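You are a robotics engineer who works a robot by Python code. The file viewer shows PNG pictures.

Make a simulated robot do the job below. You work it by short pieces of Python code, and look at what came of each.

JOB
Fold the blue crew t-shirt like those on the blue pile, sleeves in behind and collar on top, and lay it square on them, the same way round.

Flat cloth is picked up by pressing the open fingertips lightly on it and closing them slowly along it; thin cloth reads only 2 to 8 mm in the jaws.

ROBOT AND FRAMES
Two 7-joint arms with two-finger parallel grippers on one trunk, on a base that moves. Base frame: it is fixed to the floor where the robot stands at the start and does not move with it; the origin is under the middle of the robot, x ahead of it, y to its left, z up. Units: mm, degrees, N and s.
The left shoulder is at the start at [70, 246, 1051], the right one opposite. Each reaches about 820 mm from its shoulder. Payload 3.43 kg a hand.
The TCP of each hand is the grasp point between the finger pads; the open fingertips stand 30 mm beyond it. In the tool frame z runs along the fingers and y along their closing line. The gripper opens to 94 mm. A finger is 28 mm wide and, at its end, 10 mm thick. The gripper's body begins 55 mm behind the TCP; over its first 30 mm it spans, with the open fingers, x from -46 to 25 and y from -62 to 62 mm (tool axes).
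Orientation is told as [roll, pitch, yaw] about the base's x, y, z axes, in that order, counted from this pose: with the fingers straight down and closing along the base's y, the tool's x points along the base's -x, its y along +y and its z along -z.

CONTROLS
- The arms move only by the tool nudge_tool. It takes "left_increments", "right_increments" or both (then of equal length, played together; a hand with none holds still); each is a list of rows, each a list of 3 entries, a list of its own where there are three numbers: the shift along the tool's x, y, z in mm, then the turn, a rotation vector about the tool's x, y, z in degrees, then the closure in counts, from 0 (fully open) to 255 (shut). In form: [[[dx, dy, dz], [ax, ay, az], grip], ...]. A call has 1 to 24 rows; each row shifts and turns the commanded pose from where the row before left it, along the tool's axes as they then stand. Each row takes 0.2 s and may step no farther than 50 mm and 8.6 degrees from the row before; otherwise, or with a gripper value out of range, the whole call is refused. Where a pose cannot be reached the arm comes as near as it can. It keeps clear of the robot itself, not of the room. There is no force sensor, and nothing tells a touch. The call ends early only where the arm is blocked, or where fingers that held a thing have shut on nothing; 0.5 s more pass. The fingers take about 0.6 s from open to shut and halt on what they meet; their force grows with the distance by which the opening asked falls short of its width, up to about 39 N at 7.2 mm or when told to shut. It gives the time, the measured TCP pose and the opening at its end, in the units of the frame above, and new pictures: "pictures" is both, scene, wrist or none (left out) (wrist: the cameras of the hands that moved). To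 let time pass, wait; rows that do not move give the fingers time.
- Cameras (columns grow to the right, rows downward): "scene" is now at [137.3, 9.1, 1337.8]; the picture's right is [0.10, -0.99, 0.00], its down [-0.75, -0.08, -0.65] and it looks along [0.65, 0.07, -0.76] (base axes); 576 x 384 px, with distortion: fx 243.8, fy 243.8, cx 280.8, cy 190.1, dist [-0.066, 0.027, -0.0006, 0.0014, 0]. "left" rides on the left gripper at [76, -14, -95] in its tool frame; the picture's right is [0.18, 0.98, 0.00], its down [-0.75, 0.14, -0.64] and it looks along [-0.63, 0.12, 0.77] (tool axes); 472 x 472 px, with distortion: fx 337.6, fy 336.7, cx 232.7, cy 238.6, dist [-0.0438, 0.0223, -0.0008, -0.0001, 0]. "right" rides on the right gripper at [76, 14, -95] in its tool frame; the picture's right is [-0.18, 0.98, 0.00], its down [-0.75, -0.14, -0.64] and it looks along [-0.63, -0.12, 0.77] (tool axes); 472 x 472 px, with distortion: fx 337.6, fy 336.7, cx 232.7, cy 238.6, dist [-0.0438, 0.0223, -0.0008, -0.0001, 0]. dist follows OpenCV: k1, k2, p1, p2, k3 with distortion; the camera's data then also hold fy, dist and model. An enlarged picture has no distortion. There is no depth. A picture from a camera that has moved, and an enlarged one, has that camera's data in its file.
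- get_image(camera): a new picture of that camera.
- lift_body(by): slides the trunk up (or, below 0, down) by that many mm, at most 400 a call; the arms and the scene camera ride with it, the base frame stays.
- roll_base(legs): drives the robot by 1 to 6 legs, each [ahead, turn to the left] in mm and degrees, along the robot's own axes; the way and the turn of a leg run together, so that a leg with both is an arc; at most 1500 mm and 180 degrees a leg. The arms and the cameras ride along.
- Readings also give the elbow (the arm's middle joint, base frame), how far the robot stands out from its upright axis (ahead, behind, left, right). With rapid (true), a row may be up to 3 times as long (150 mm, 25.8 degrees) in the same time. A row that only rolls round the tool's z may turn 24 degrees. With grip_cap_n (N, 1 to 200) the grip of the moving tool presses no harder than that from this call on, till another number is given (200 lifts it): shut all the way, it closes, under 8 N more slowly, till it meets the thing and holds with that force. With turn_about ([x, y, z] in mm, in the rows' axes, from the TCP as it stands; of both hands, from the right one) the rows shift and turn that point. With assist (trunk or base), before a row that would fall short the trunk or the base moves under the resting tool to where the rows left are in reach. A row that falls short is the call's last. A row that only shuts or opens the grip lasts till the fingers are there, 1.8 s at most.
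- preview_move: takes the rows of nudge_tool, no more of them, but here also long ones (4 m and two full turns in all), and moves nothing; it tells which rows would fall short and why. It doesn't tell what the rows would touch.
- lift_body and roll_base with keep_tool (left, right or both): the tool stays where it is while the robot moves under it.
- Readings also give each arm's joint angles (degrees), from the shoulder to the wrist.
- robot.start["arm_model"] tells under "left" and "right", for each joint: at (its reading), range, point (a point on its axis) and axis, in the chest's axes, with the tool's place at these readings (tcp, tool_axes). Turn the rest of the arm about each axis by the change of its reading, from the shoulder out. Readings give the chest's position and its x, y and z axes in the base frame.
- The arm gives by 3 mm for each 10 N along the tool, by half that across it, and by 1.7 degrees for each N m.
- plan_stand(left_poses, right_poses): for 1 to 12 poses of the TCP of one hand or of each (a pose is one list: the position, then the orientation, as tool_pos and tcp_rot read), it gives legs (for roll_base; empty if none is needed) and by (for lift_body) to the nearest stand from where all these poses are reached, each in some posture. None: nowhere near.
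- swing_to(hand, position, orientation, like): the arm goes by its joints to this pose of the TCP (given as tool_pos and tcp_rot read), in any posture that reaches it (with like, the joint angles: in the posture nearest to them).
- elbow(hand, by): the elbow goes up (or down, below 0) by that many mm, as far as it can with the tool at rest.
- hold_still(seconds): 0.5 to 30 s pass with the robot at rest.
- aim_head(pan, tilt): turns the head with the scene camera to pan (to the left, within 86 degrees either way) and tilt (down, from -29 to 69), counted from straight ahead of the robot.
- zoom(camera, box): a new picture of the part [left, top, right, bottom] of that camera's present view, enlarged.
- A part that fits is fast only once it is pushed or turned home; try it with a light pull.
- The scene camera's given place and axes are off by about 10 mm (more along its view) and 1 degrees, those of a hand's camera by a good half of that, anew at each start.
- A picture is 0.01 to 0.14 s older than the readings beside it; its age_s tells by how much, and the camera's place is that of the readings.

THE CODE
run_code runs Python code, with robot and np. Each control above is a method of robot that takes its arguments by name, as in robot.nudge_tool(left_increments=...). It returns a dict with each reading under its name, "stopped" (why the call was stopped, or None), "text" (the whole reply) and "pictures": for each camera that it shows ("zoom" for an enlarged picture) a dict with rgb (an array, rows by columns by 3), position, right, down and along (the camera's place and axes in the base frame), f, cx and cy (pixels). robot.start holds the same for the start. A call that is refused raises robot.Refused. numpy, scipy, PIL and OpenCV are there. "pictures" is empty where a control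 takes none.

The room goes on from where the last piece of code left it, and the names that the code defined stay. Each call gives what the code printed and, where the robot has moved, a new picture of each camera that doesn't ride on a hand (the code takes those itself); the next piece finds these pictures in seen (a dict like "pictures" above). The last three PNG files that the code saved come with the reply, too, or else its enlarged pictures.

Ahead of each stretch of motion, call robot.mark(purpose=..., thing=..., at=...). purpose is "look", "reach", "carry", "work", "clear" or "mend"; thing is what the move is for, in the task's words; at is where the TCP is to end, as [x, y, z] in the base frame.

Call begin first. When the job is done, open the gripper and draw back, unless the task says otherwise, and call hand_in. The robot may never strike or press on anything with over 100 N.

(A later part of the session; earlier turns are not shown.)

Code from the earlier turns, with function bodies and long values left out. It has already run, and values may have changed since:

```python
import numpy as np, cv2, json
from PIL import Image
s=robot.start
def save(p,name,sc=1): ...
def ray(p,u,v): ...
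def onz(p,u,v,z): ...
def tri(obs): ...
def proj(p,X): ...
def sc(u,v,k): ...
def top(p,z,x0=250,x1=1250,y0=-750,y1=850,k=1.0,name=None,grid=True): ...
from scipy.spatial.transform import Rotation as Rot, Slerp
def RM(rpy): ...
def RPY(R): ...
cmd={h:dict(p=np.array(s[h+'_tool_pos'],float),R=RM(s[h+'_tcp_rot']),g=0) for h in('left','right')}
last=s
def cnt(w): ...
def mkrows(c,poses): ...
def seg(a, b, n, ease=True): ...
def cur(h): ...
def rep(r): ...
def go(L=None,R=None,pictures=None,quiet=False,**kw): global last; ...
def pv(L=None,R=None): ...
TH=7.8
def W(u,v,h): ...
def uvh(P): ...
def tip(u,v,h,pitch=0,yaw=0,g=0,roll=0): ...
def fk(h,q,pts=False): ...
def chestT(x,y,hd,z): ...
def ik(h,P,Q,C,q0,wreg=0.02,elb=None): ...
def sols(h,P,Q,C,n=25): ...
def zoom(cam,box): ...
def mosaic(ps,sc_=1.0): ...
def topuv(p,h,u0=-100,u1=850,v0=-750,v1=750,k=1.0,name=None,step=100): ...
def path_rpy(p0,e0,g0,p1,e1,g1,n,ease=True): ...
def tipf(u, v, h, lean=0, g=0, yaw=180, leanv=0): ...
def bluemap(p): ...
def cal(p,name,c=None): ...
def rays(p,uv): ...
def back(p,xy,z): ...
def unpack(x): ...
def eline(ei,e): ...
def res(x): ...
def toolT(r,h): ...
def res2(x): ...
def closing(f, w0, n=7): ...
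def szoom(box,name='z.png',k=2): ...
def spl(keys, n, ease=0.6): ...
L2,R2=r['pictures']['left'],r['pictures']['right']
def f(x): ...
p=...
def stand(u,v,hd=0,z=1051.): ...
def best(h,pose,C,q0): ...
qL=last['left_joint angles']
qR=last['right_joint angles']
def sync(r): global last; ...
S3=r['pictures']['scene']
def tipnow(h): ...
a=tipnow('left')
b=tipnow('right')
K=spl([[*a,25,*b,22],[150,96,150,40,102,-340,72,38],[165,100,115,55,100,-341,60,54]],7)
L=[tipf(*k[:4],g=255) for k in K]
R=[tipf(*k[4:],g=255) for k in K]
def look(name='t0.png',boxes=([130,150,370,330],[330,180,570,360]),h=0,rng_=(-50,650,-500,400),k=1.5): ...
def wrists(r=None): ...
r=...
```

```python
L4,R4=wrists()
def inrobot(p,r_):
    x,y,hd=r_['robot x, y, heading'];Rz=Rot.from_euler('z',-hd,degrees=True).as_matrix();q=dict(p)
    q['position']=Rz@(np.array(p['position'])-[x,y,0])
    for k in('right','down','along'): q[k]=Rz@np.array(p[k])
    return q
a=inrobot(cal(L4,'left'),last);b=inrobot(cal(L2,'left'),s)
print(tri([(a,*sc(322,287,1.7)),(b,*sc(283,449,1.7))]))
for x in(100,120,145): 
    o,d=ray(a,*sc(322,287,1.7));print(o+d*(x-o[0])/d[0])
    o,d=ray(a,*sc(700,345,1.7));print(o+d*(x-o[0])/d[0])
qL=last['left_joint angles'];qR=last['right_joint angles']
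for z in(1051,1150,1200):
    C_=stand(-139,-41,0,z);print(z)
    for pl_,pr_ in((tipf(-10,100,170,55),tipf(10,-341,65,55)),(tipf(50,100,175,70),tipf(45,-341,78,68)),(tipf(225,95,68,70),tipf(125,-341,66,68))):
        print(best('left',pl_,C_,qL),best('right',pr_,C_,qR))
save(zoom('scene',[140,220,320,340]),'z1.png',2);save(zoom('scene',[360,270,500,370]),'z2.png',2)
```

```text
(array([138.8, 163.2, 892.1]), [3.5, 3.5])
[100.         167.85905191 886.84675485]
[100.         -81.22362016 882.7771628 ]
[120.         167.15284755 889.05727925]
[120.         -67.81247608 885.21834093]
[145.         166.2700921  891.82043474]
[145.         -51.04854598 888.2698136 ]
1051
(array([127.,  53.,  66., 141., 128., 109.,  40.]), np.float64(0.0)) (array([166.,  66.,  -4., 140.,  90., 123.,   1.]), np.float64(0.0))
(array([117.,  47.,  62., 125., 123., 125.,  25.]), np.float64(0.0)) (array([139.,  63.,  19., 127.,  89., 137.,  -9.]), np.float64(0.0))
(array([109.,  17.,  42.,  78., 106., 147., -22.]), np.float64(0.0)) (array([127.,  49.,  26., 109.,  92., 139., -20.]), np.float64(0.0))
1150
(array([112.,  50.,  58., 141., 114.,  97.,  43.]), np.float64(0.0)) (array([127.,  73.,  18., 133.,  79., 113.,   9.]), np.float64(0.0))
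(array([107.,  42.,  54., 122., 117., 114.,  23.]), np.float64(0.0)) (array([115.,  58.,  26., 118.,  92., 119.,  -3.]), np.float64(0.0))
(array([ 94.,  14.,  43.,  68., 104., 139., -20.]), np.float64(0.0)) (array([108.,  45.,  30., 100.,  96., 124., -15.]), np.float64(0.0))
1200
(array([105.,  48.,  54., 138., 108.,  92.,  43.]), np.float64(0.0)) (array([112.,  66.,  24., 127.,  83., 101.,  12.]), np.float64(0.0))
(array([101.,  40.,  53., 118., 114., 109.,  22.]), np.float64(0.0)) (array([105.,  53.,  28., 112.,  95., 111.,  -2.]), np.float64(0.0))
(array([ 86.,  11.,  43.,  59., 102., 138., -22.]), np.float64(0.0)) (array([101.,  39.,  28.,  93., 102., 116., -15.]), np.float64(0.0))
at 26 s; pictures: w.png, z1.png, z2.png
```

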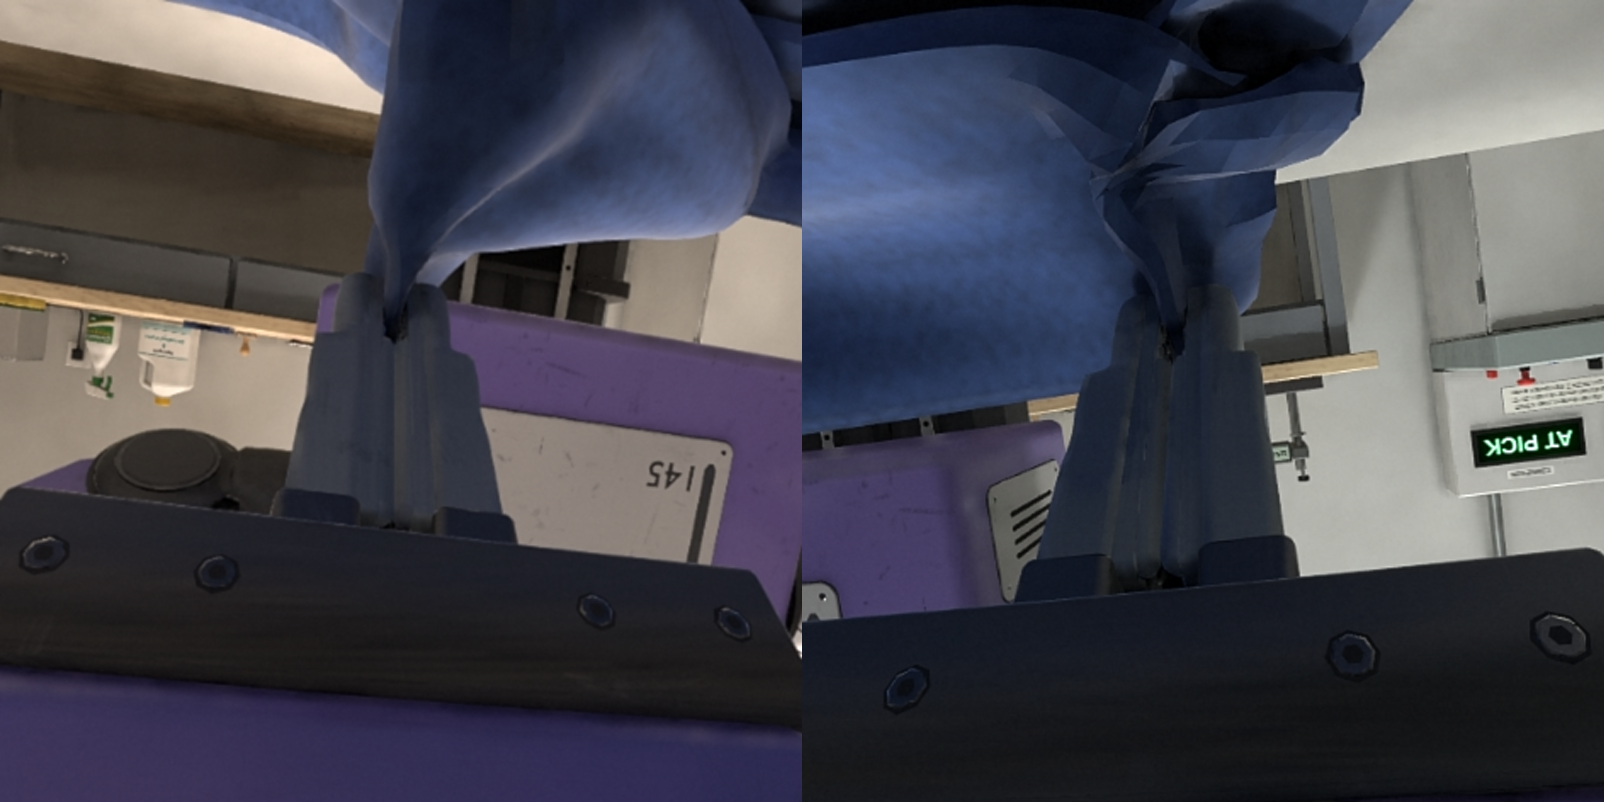

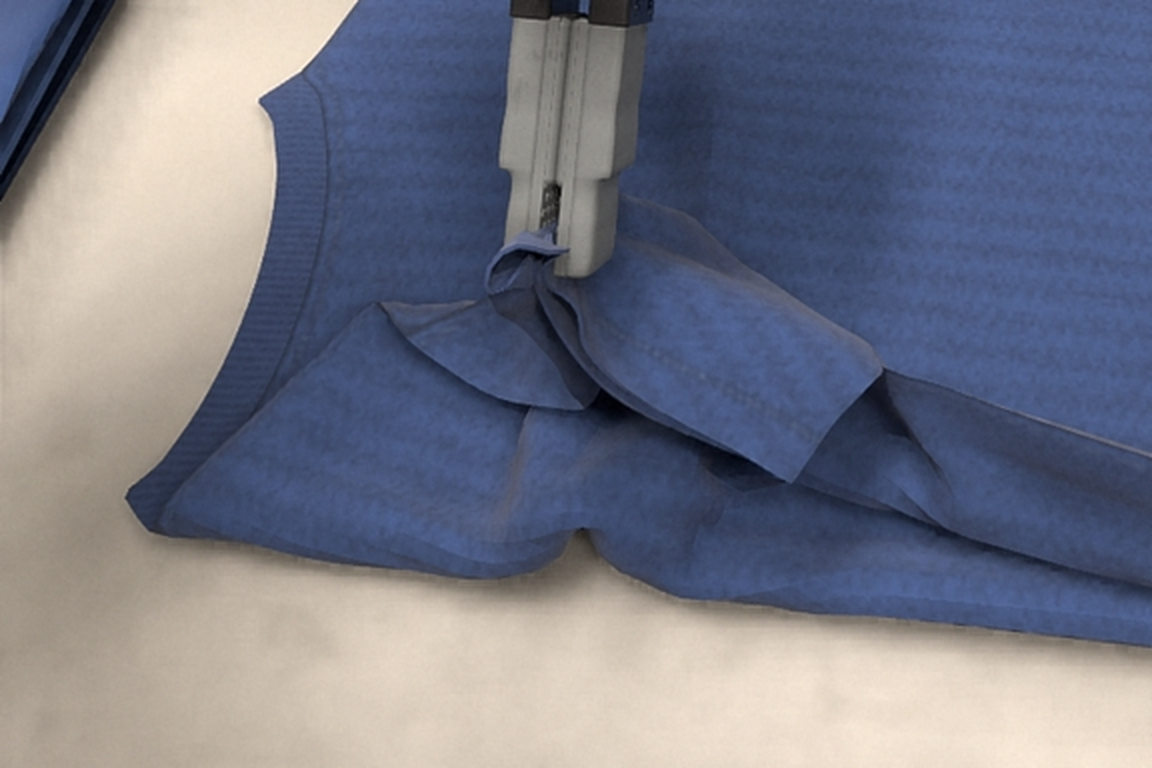

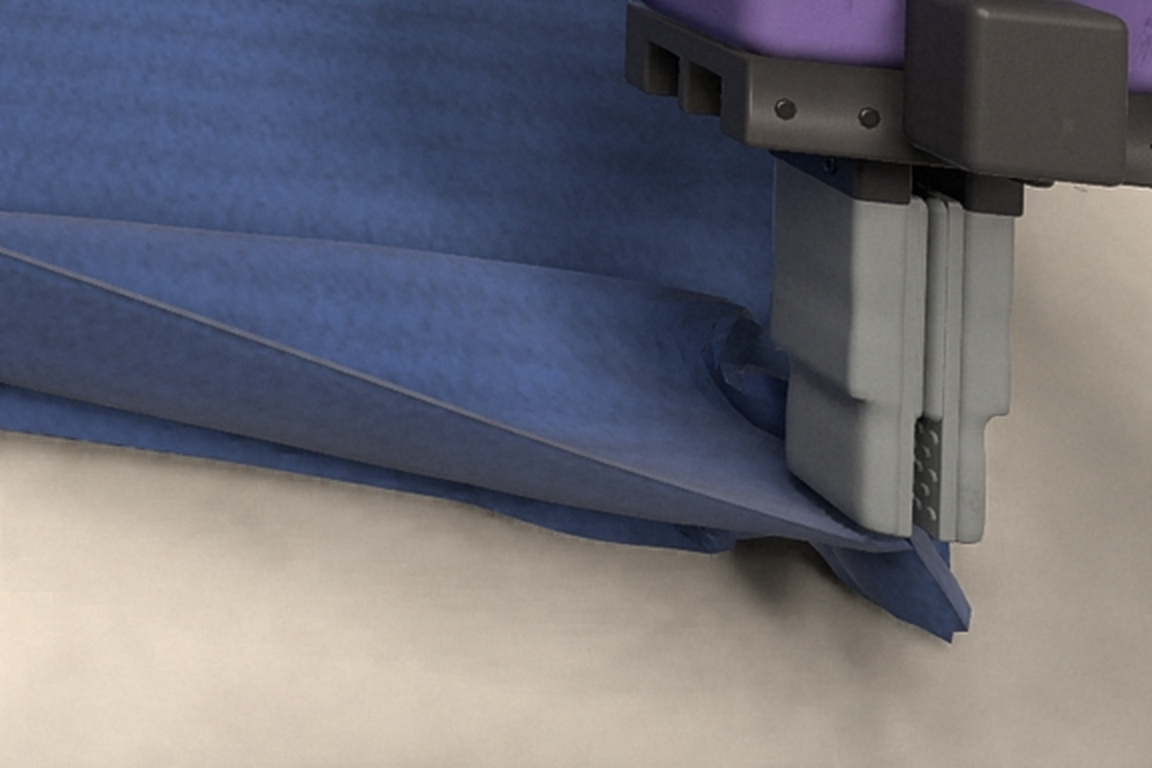

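```python
robot.mark(purpose='mend',thing='blue t-shirt, move the near fold out to its line',at=[float(x) for x in tipf(0,100,172,60)[0]])
r=robot.lift_body(by=140,keep_tool='both');rep(r);sync(r)
a=tipnow('left');b=tipnow('right')
K=spl([[*a,55,*b,54],[115,102,175,56,82,-342,84,54],[55,104,195,58,45,-343,84,54],[0,104,172,60,8,-344,62,54]],10)
L=[tipf(*k[:4],g=255) for k in K];R=[tipf(*k[4:],g=255) for k in K]
r=pv(L,R)
if 'every row' in r['text']:
    r=go(L,R);wrists();look()
```

```text
left [542.6 202.7 933.8] [-0.1, -54.9, -172.1] w 4.0 err [ 0.1 -0.2 -0.4] j [100.1, 32.5, 53.3, 99.1, 105.0, 110.7, 13.0] elb [508.0, 439.0, 1219.0]
right [ 537.8 -243.5  879.1] [-0.1, -54.2, -172.2] w 4.3 err [ 0.2 -0.6 -0.5] j [108.1, 54.8, 32.1, 111.1, 91.7, 105.2, 2.4] elb [549.0, -419.0, 1223.0]
stopped None t 28.4 base [237.1, 15.8, 8.0] chest [237.3, 16.1, 1191.1]
every row is in reach
left [379.3 185.2 990.2] [-0.1, -60.1, -172.3] w 4.0 err [-0.5  0.6  1.2] j [105.0, 48.3, 53.8, 135.0, 110.2, 97.9, 36.7] elb [451.0, 497.0, 1229.0]
right [ 446.4 -258.   881.8] [-0.1, -53.7, -172.1] w 4.3 err [-0.5  0.4  0.2] j [115.8, 68.8, 21.4, 129.0, 81.0, 101.7, 12.3] elb [491.0, -466.0, 1216.0]
stopped None t 31.0 base [237.1, 15.8, 8.0] chest [237.4, 16.2, 1191.2]
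at 31 s; pictures: scene, w.png, t0.png
```

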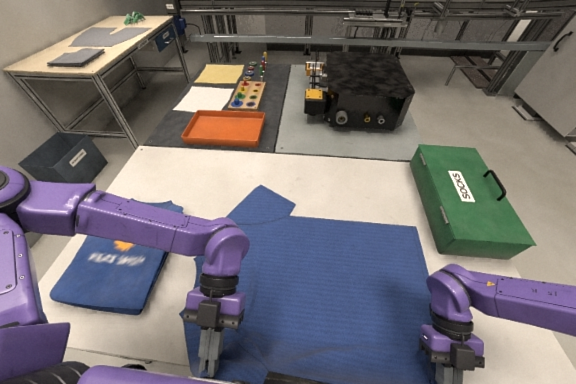

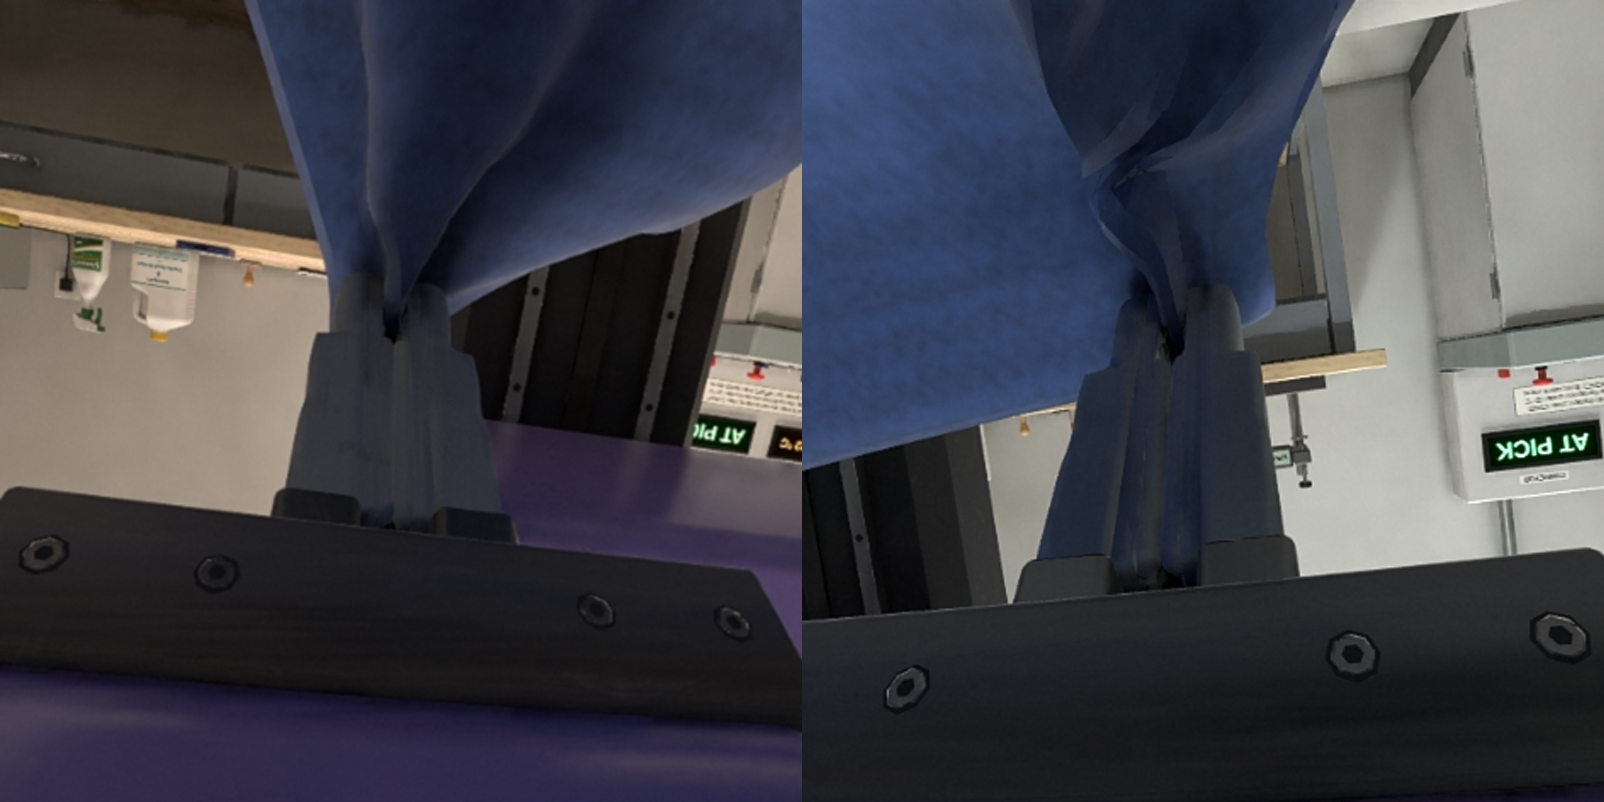

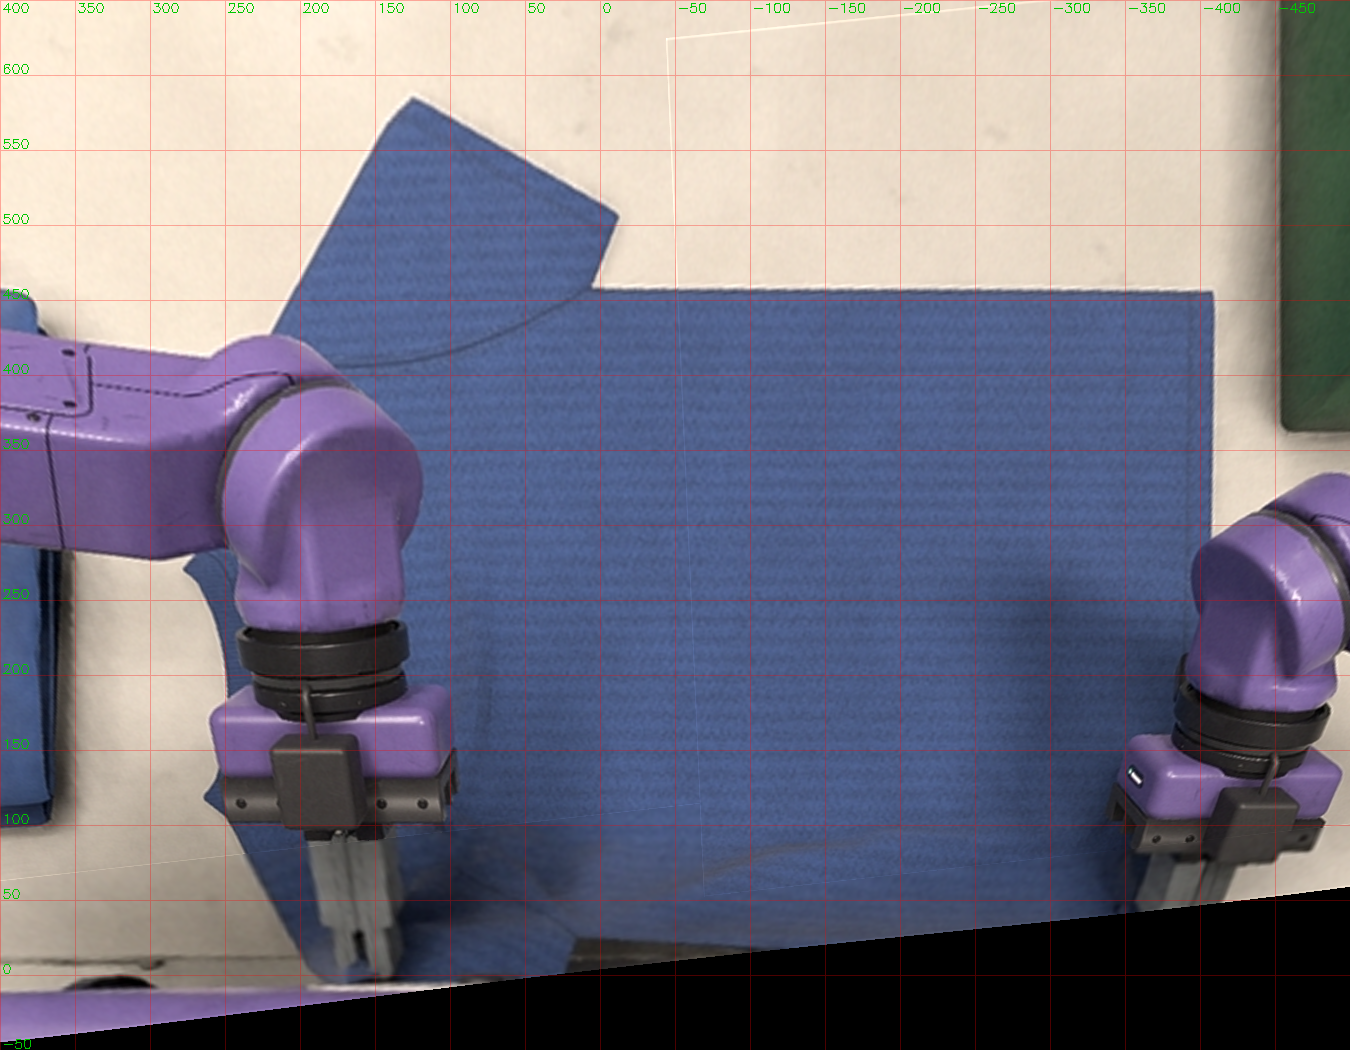

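```python
a=tipnow('left');b=tipnow('right')
K=spl([[*a,60,*b,54],[45,104,163,63,42,-344,62,59],[105,104,133,66,72,-344,62,63],[160,104,100,68,92,-344,63,66],[195,104,80,70,105,-344,64,68]],11)
L=[tipf(*k[:4],g=255) for k in K];R=[tipf(*k[4:],g=255) for k in K]
r=pv(L,R)
if 'every row' in r['text']:
    robot.mark(purpose='work',thing='blue t-shirt, fold the near side in',at=[float(x) for x in L[-1][0]])
    robot.aim_head(pan=0,tilt=63)
    r=go(L,R);wrists();look(boxes=([130,150,340,290],[300,150,510,290]))
```

```text
every row is in reach
left [574.6 211.5 893.1] [0.3, -69.9, -172.4] w 4.0 err [-0.6  0.1  0.8] j [90.5, 19.5, 46.4, 74.5, 104.7, 130.3, -11.4] elb [540.0, 384.0, 1173.0]
right [ 546.1 -244.1  878.2] [-0.1, -67.7, -172.1] w 4.3 err [-0.4  0.6  1. ] j [101.6, 45.2, 31.2, 99.4, 97.1, 116.6, -10.4] elb [581.0, -381.0, 1210.0]
stopped None t 35.3 base [237.1, 15.8, 8.0] chest [237.2, 16.2, 1191.2]
at 36 s; pictures: scene, w.png, t0.png
```

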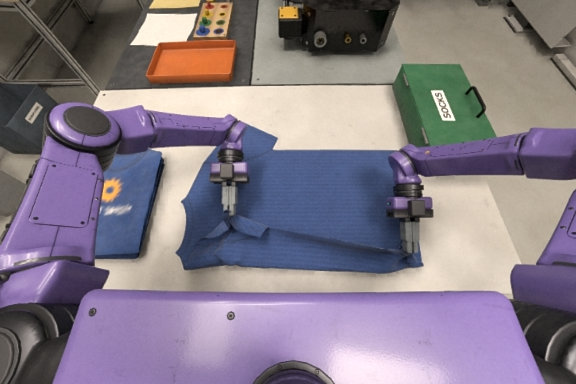

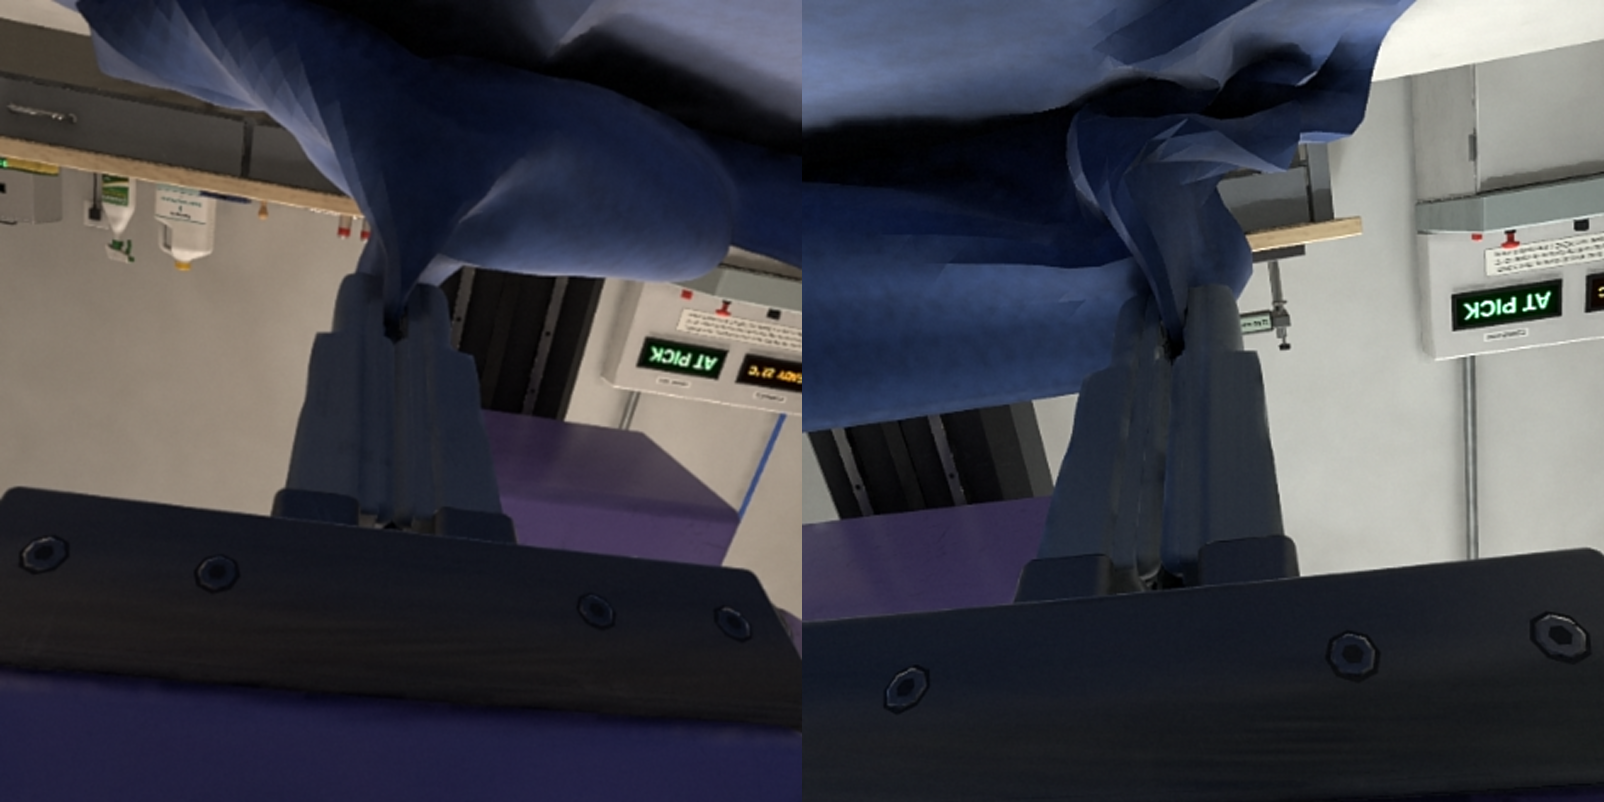

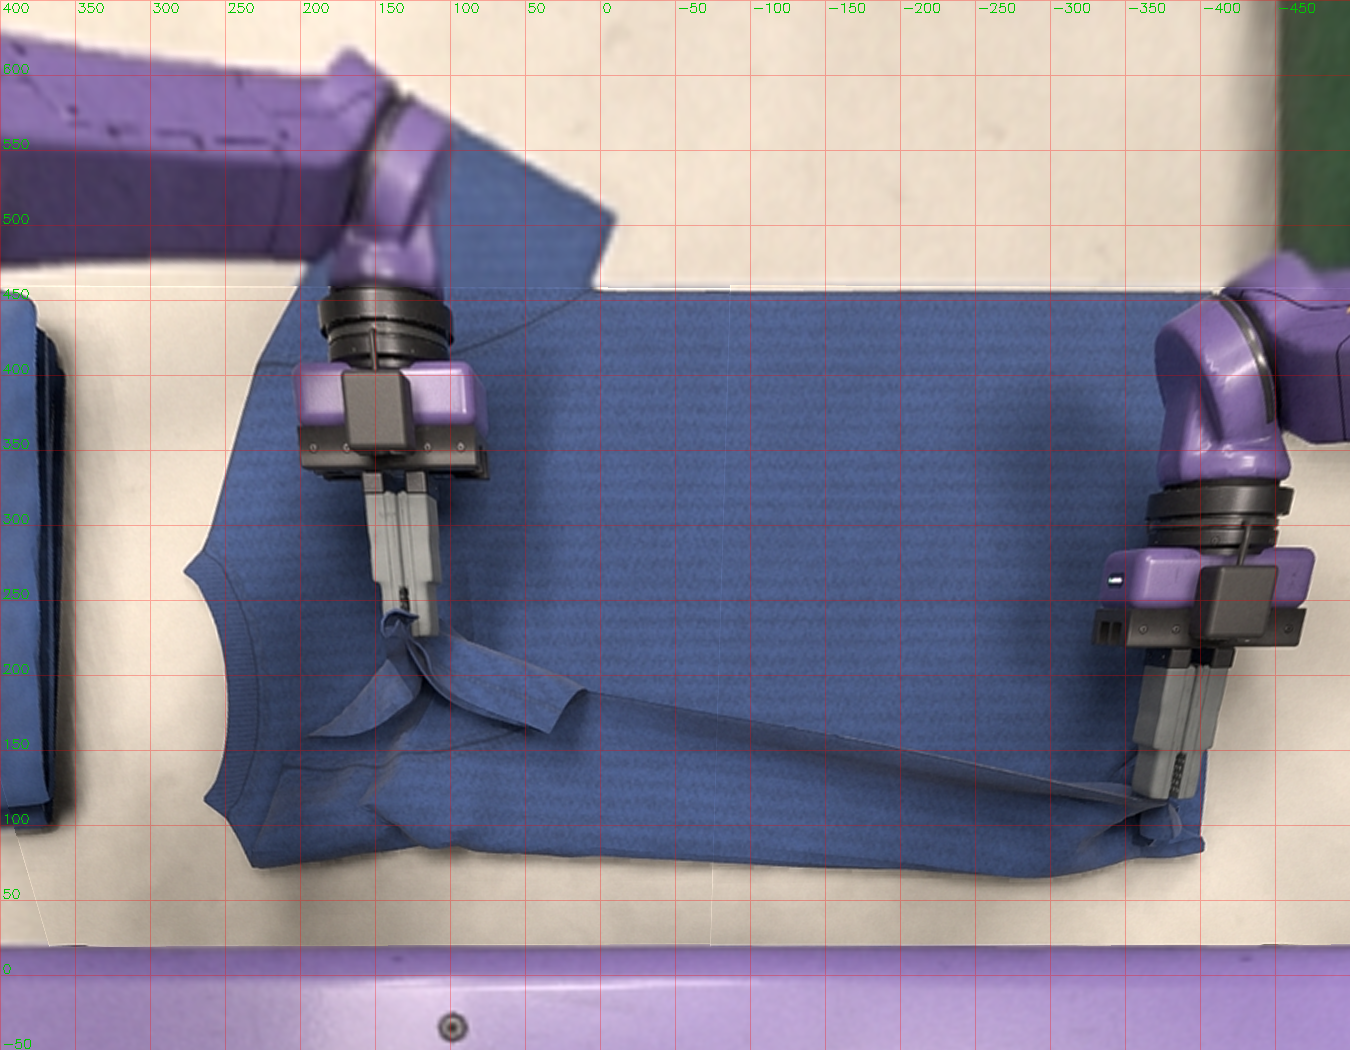

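```python
a=tipnow('left');b=tipnow('right')
K=spl([[*a,70,*b,68],[225,106,58,64,120,-344,50,61],[248,108,40,56,132,-344,37,54]],5)
L=[tipf(*k[:4],g=255) for k in K];R=[tipf(*k[4:],g=255) for k in K]
for du,dh,dl,w in((2,0,0,14),(10,0,0,18),(24,1,1,24),(44,4,3,34),(70,12,8,46),(95,26,15,52),(112,40,22,52)):
    L.append(tipf(248+du,108,40+dh,56-dl,g=cnt(w)));R.append(tipf(132+du,-344,37+dh,54-dl,g=cnt(w)))
r=pv(L,R)
if 'every row' in r['text']:
    r=go(L,R);wrists();look(boxes=([130,150,340,290],[300,150,510,290]))
```

```text
every row is in reach
left [727.1 235.9 907. ] [0.0, -34.2, -172.4] w 52.4 err [ 0.2 -0.3  0.1] j [96.1, 15.4, 51.8, 58.3, 98.0, 112.9, -6.9] elb [548.0, 363.1, 1203.0]
right [ 672.  -226.8  904.9] [-0.1, -31.9, -172.3] w 52.4 err [-0.4  0.7  0.5] j [112.7, 50.7, 39.8, 99.9, 90.1, 99.1, 2.2] elb [559.0, -402.0, 1247.0]
stopped None t 38.8 base [237.1, 15.8, 8.0] chest [237.7, 16.0, 1191.2]
at 39 s; pictures: scene, w.png, t0.png
```

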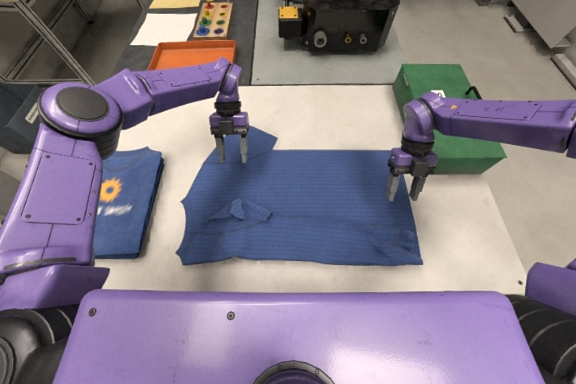

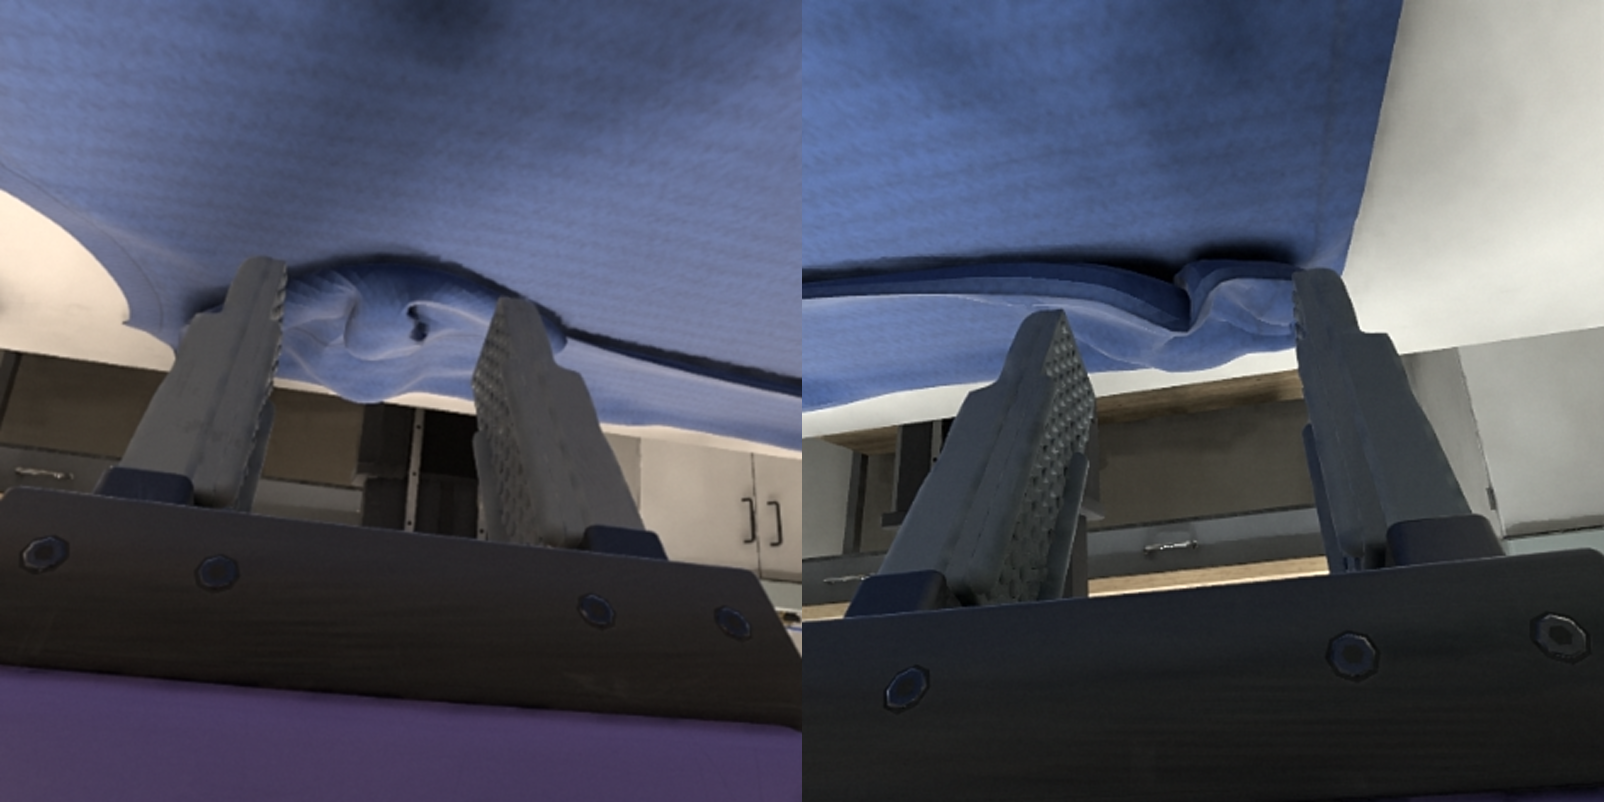

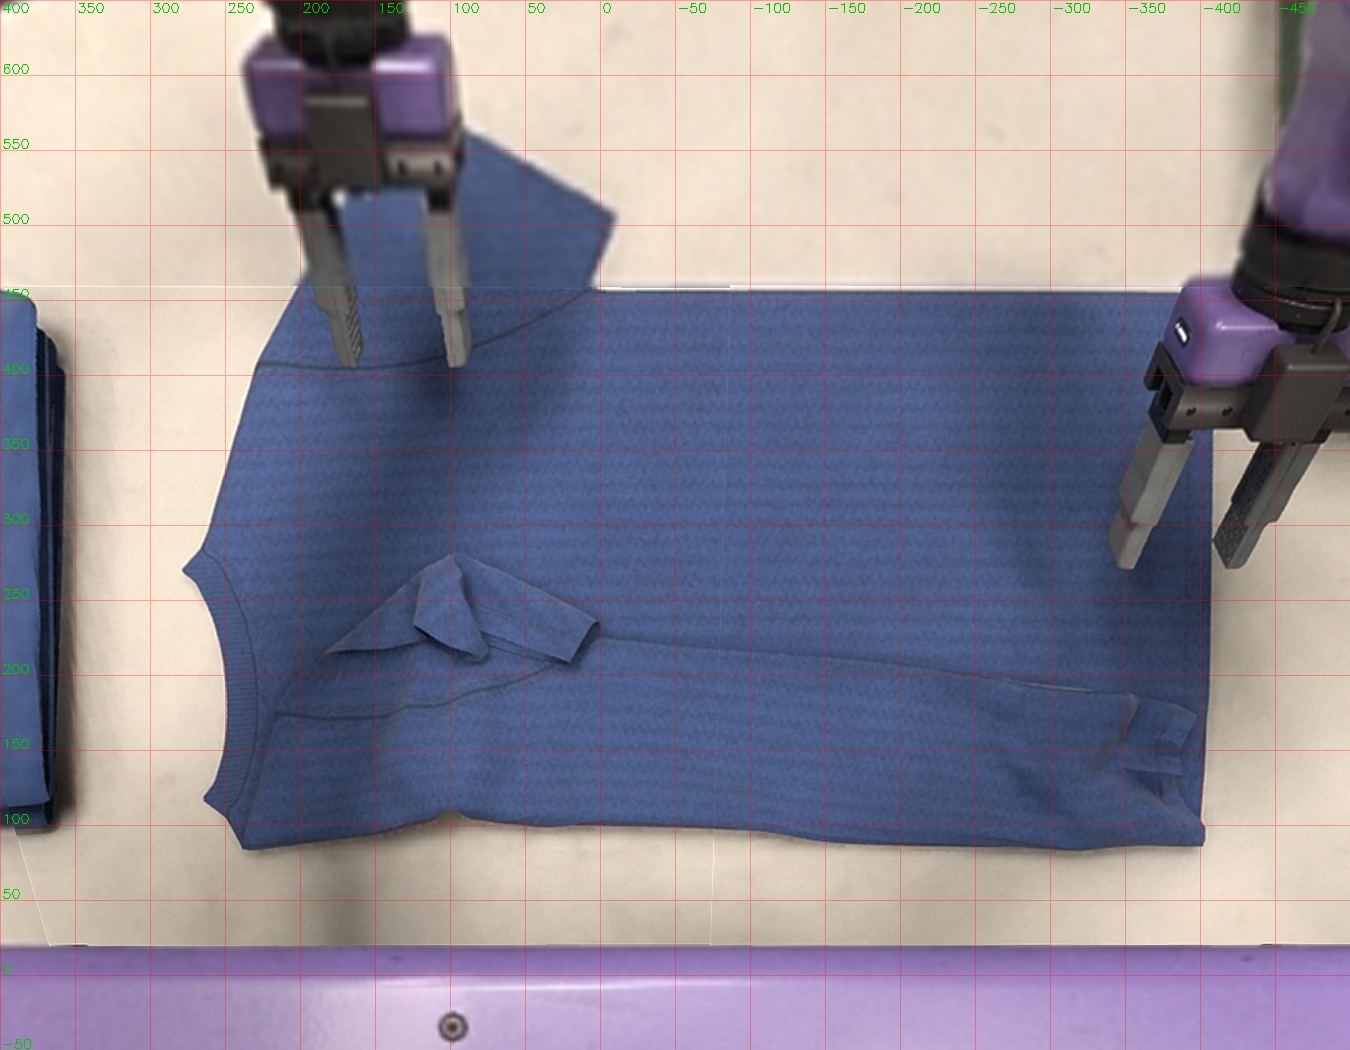

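```python
zs=zoom('scene',[190,180,300,253]);save(zs,'z1.png',2)
zl=zoom('left',[140,120,350,260]);Image.fromarray(cv2.resize(np.clip(255*(zl['rgb']/255.)**0.7,0,255).astype(np.uint8),None,fx=2.2,fy=2.2,interpolation=cv2.INTER_CUBIC)).save('z2.png')
zs2=zoom('scene',[335,205,445,278]);save(zs2,'z3.png',2)
print(zl['rgb'].shape)
```

```text
(472, 472, 3)
at 39 s; pictures: z1.png, z2.png, z3.png
```

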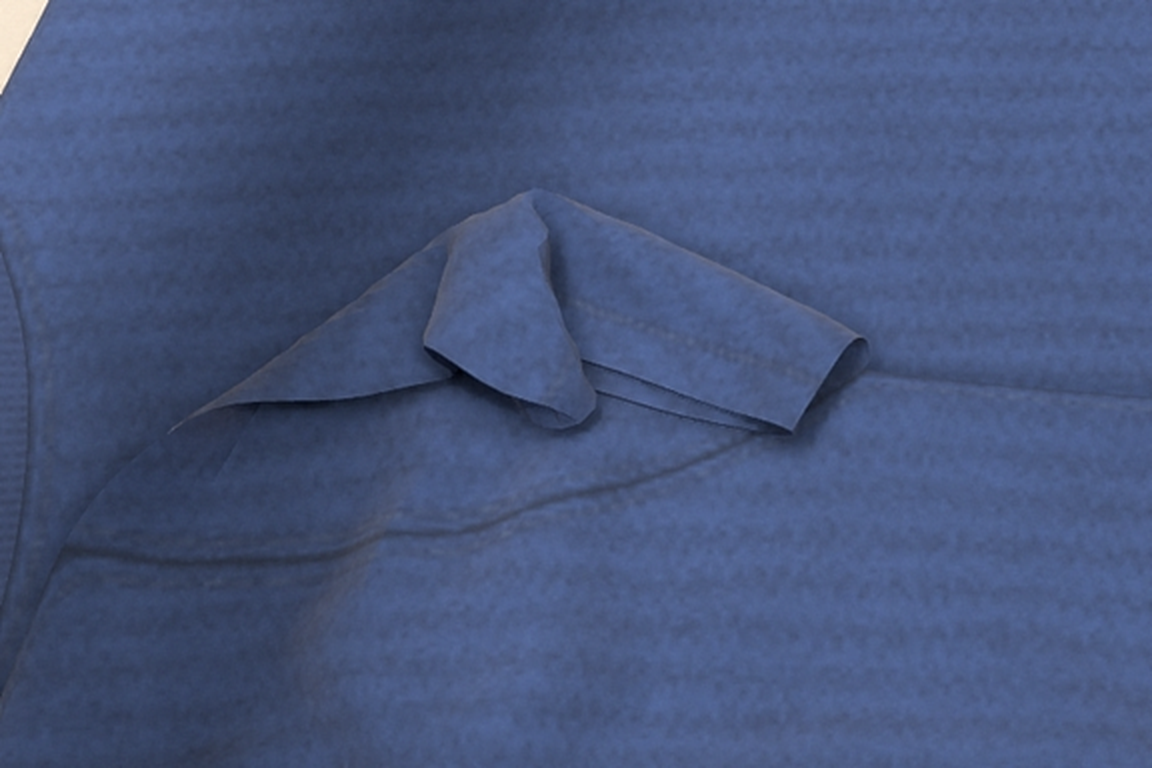

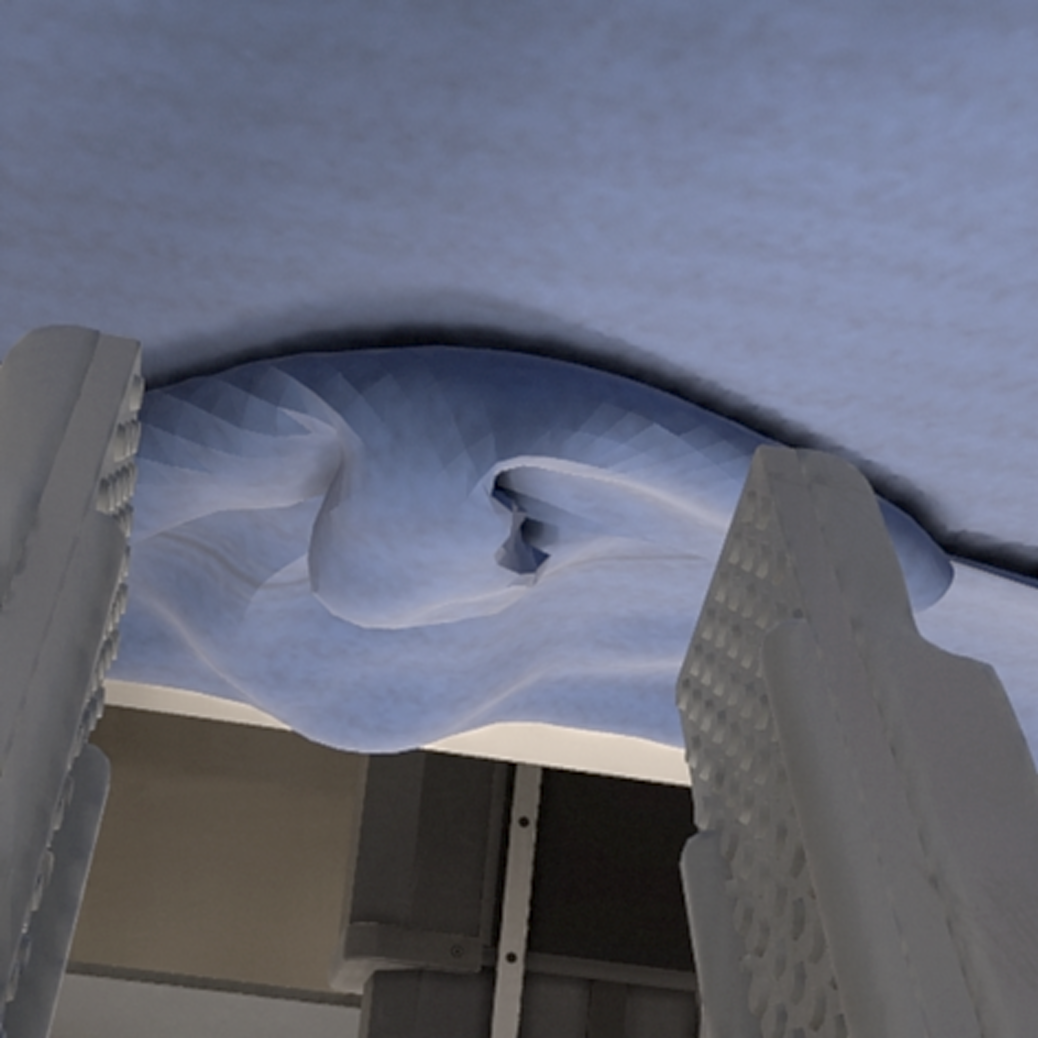

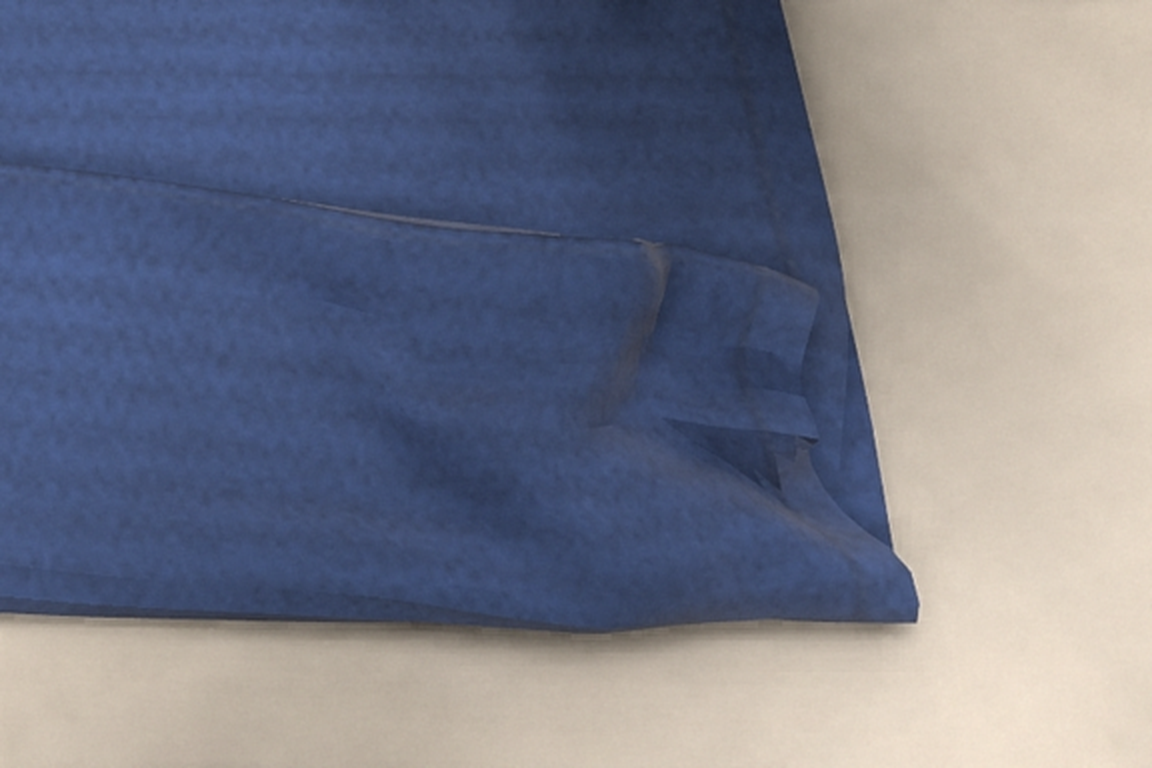

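```python
a=cal(zs,'scene');b=cal(zl,'left')
for nm,p1,p2 in(('ridge left near',(427,346),(313,592)),('ridge right near',(590,415),(535,582)),('U low corner',(866,345),(952,570)),('notch right',(547,238),(493,480)),('notch left',(452,236),(343,445))):
    X,e=tri([(a,*sc(*p1,2)),(b,*sc(*p2,2.2))]);print(nm,uvh(X),e)
a0=tipnow('left');print(a0)
K=spl([[*a0,34,52],[290,104,88,5,56],[215,102,72,-35,60],[205,102,48,-50,60],[240,102,22,-52,60]],14,0.3)
K[:,3]=np.interp(np.arange(1,15),[0,11,14],[34,-52,-52])
L=[tipf(*k[:4],g=cnt(k[4])) for k in K]
r=pv(L)
r=pv(L[1::2]+[tipf(225,102,90,-35),tipf(160,102,190,0),tipf(95,102,245,30),tipf(45,102,215,45),tipf(120,102,165,52),tipf(215,102,100,58),tipf(272,102,40,56)])
```

```text
ridge left near [220.3 114.7  33.3] [0.5, 0.5]
ridge right near [206.2  72.6  18.8] [0.3, 0.3]
U low corner [228.7  -0.8  13. ] [0.4, 0.4]
notch right [255.8  88.2  23.2] [0.7, 0.7]
notch left [257.  113.7  22.2] [0.3, 0.3]
[360. 108.  80.]
left hand would fall short: row 8, 9, 10, 11 (row 8: joint 4 at its end (1 is at the shoulder); short by 5.0 mm and 2.0 degrees; another posture of the arm reaches the last pose; with assist the robot looks for a place from which the rows are in reach)
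left hand would fall short: row 4, 5, 6, 8, 9, 10, 11, 12 (row 4: joint 4 at its end (1 is at the shoulder); short by 5.0 mm and 2.0 degrees; another posture of the arm reaches the last pose; with assist the robot looks for a place from which the rows are in reach)
at 39 s; pictures: scene
```

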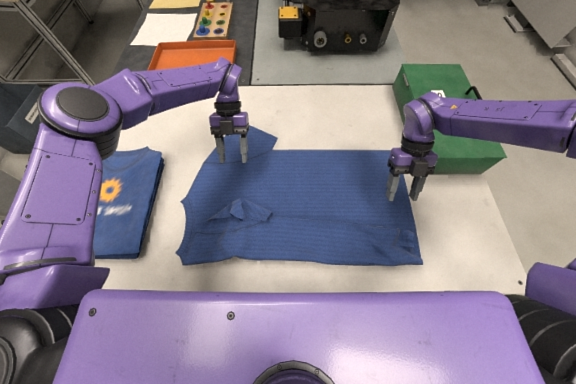

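```python
K=spl([[*a0,34,52],[312,102,72,0,57],[272,98,56,-30,60],[250,97,38,-45,60],[241,97,20,-50,60]],12,0.3)
K[:,3]=np.linspace(34,-50,13)[1:]
L=[tipf(*k[:4],g=cnt(k[4])) for k in K]
r=pv(L)
r2=pv(L[1::2]+[tipf(238,99,60,-20),tipf(200,102,140,10),tipf(140,102,210,30),tipf(90,102,245,42),tipf(45,102,215,50),tipf(120,102,165,54),tipf(215,102,100,58),tipf(272,102,40,56)])
if 'every row' in r['text']:
    robot.mark(purpose='mend',thing='blue t-shirt, near sleeve: move the fold out and lay the cuff flat',at=[float(x) for x in L[-1][0]])
    r=go(L);wrists();szoom([170,170,320,270])
```

```text
every row is in reach
every row is in reach
left [570.4 204.4 841.8] [0.3, 49.9, -172.3] w 59.4 err [-0.7  0.6  0.5] j [97.9, 20.3, 29.0, 137.0, -24.1, 104.4, 112.7] elb [536.0, 394.0, 1204.0]
right [ 671.7 -226.8  905.4] [-0.1, -31.9, -172.3] w 52.4 err [-0.7  0.7  1. ] j [112.7, 50.7, 39.8, 99.8, 90.2, 99.1, 2.1] elb [559.0, -402.0, 1247.0]
stopped None t 41.8 base [237.1, 15.8, 8.0] chest [237.2, 16.3, 1191.4]
at 42 s; pictures: scene, w.png, z.png
```

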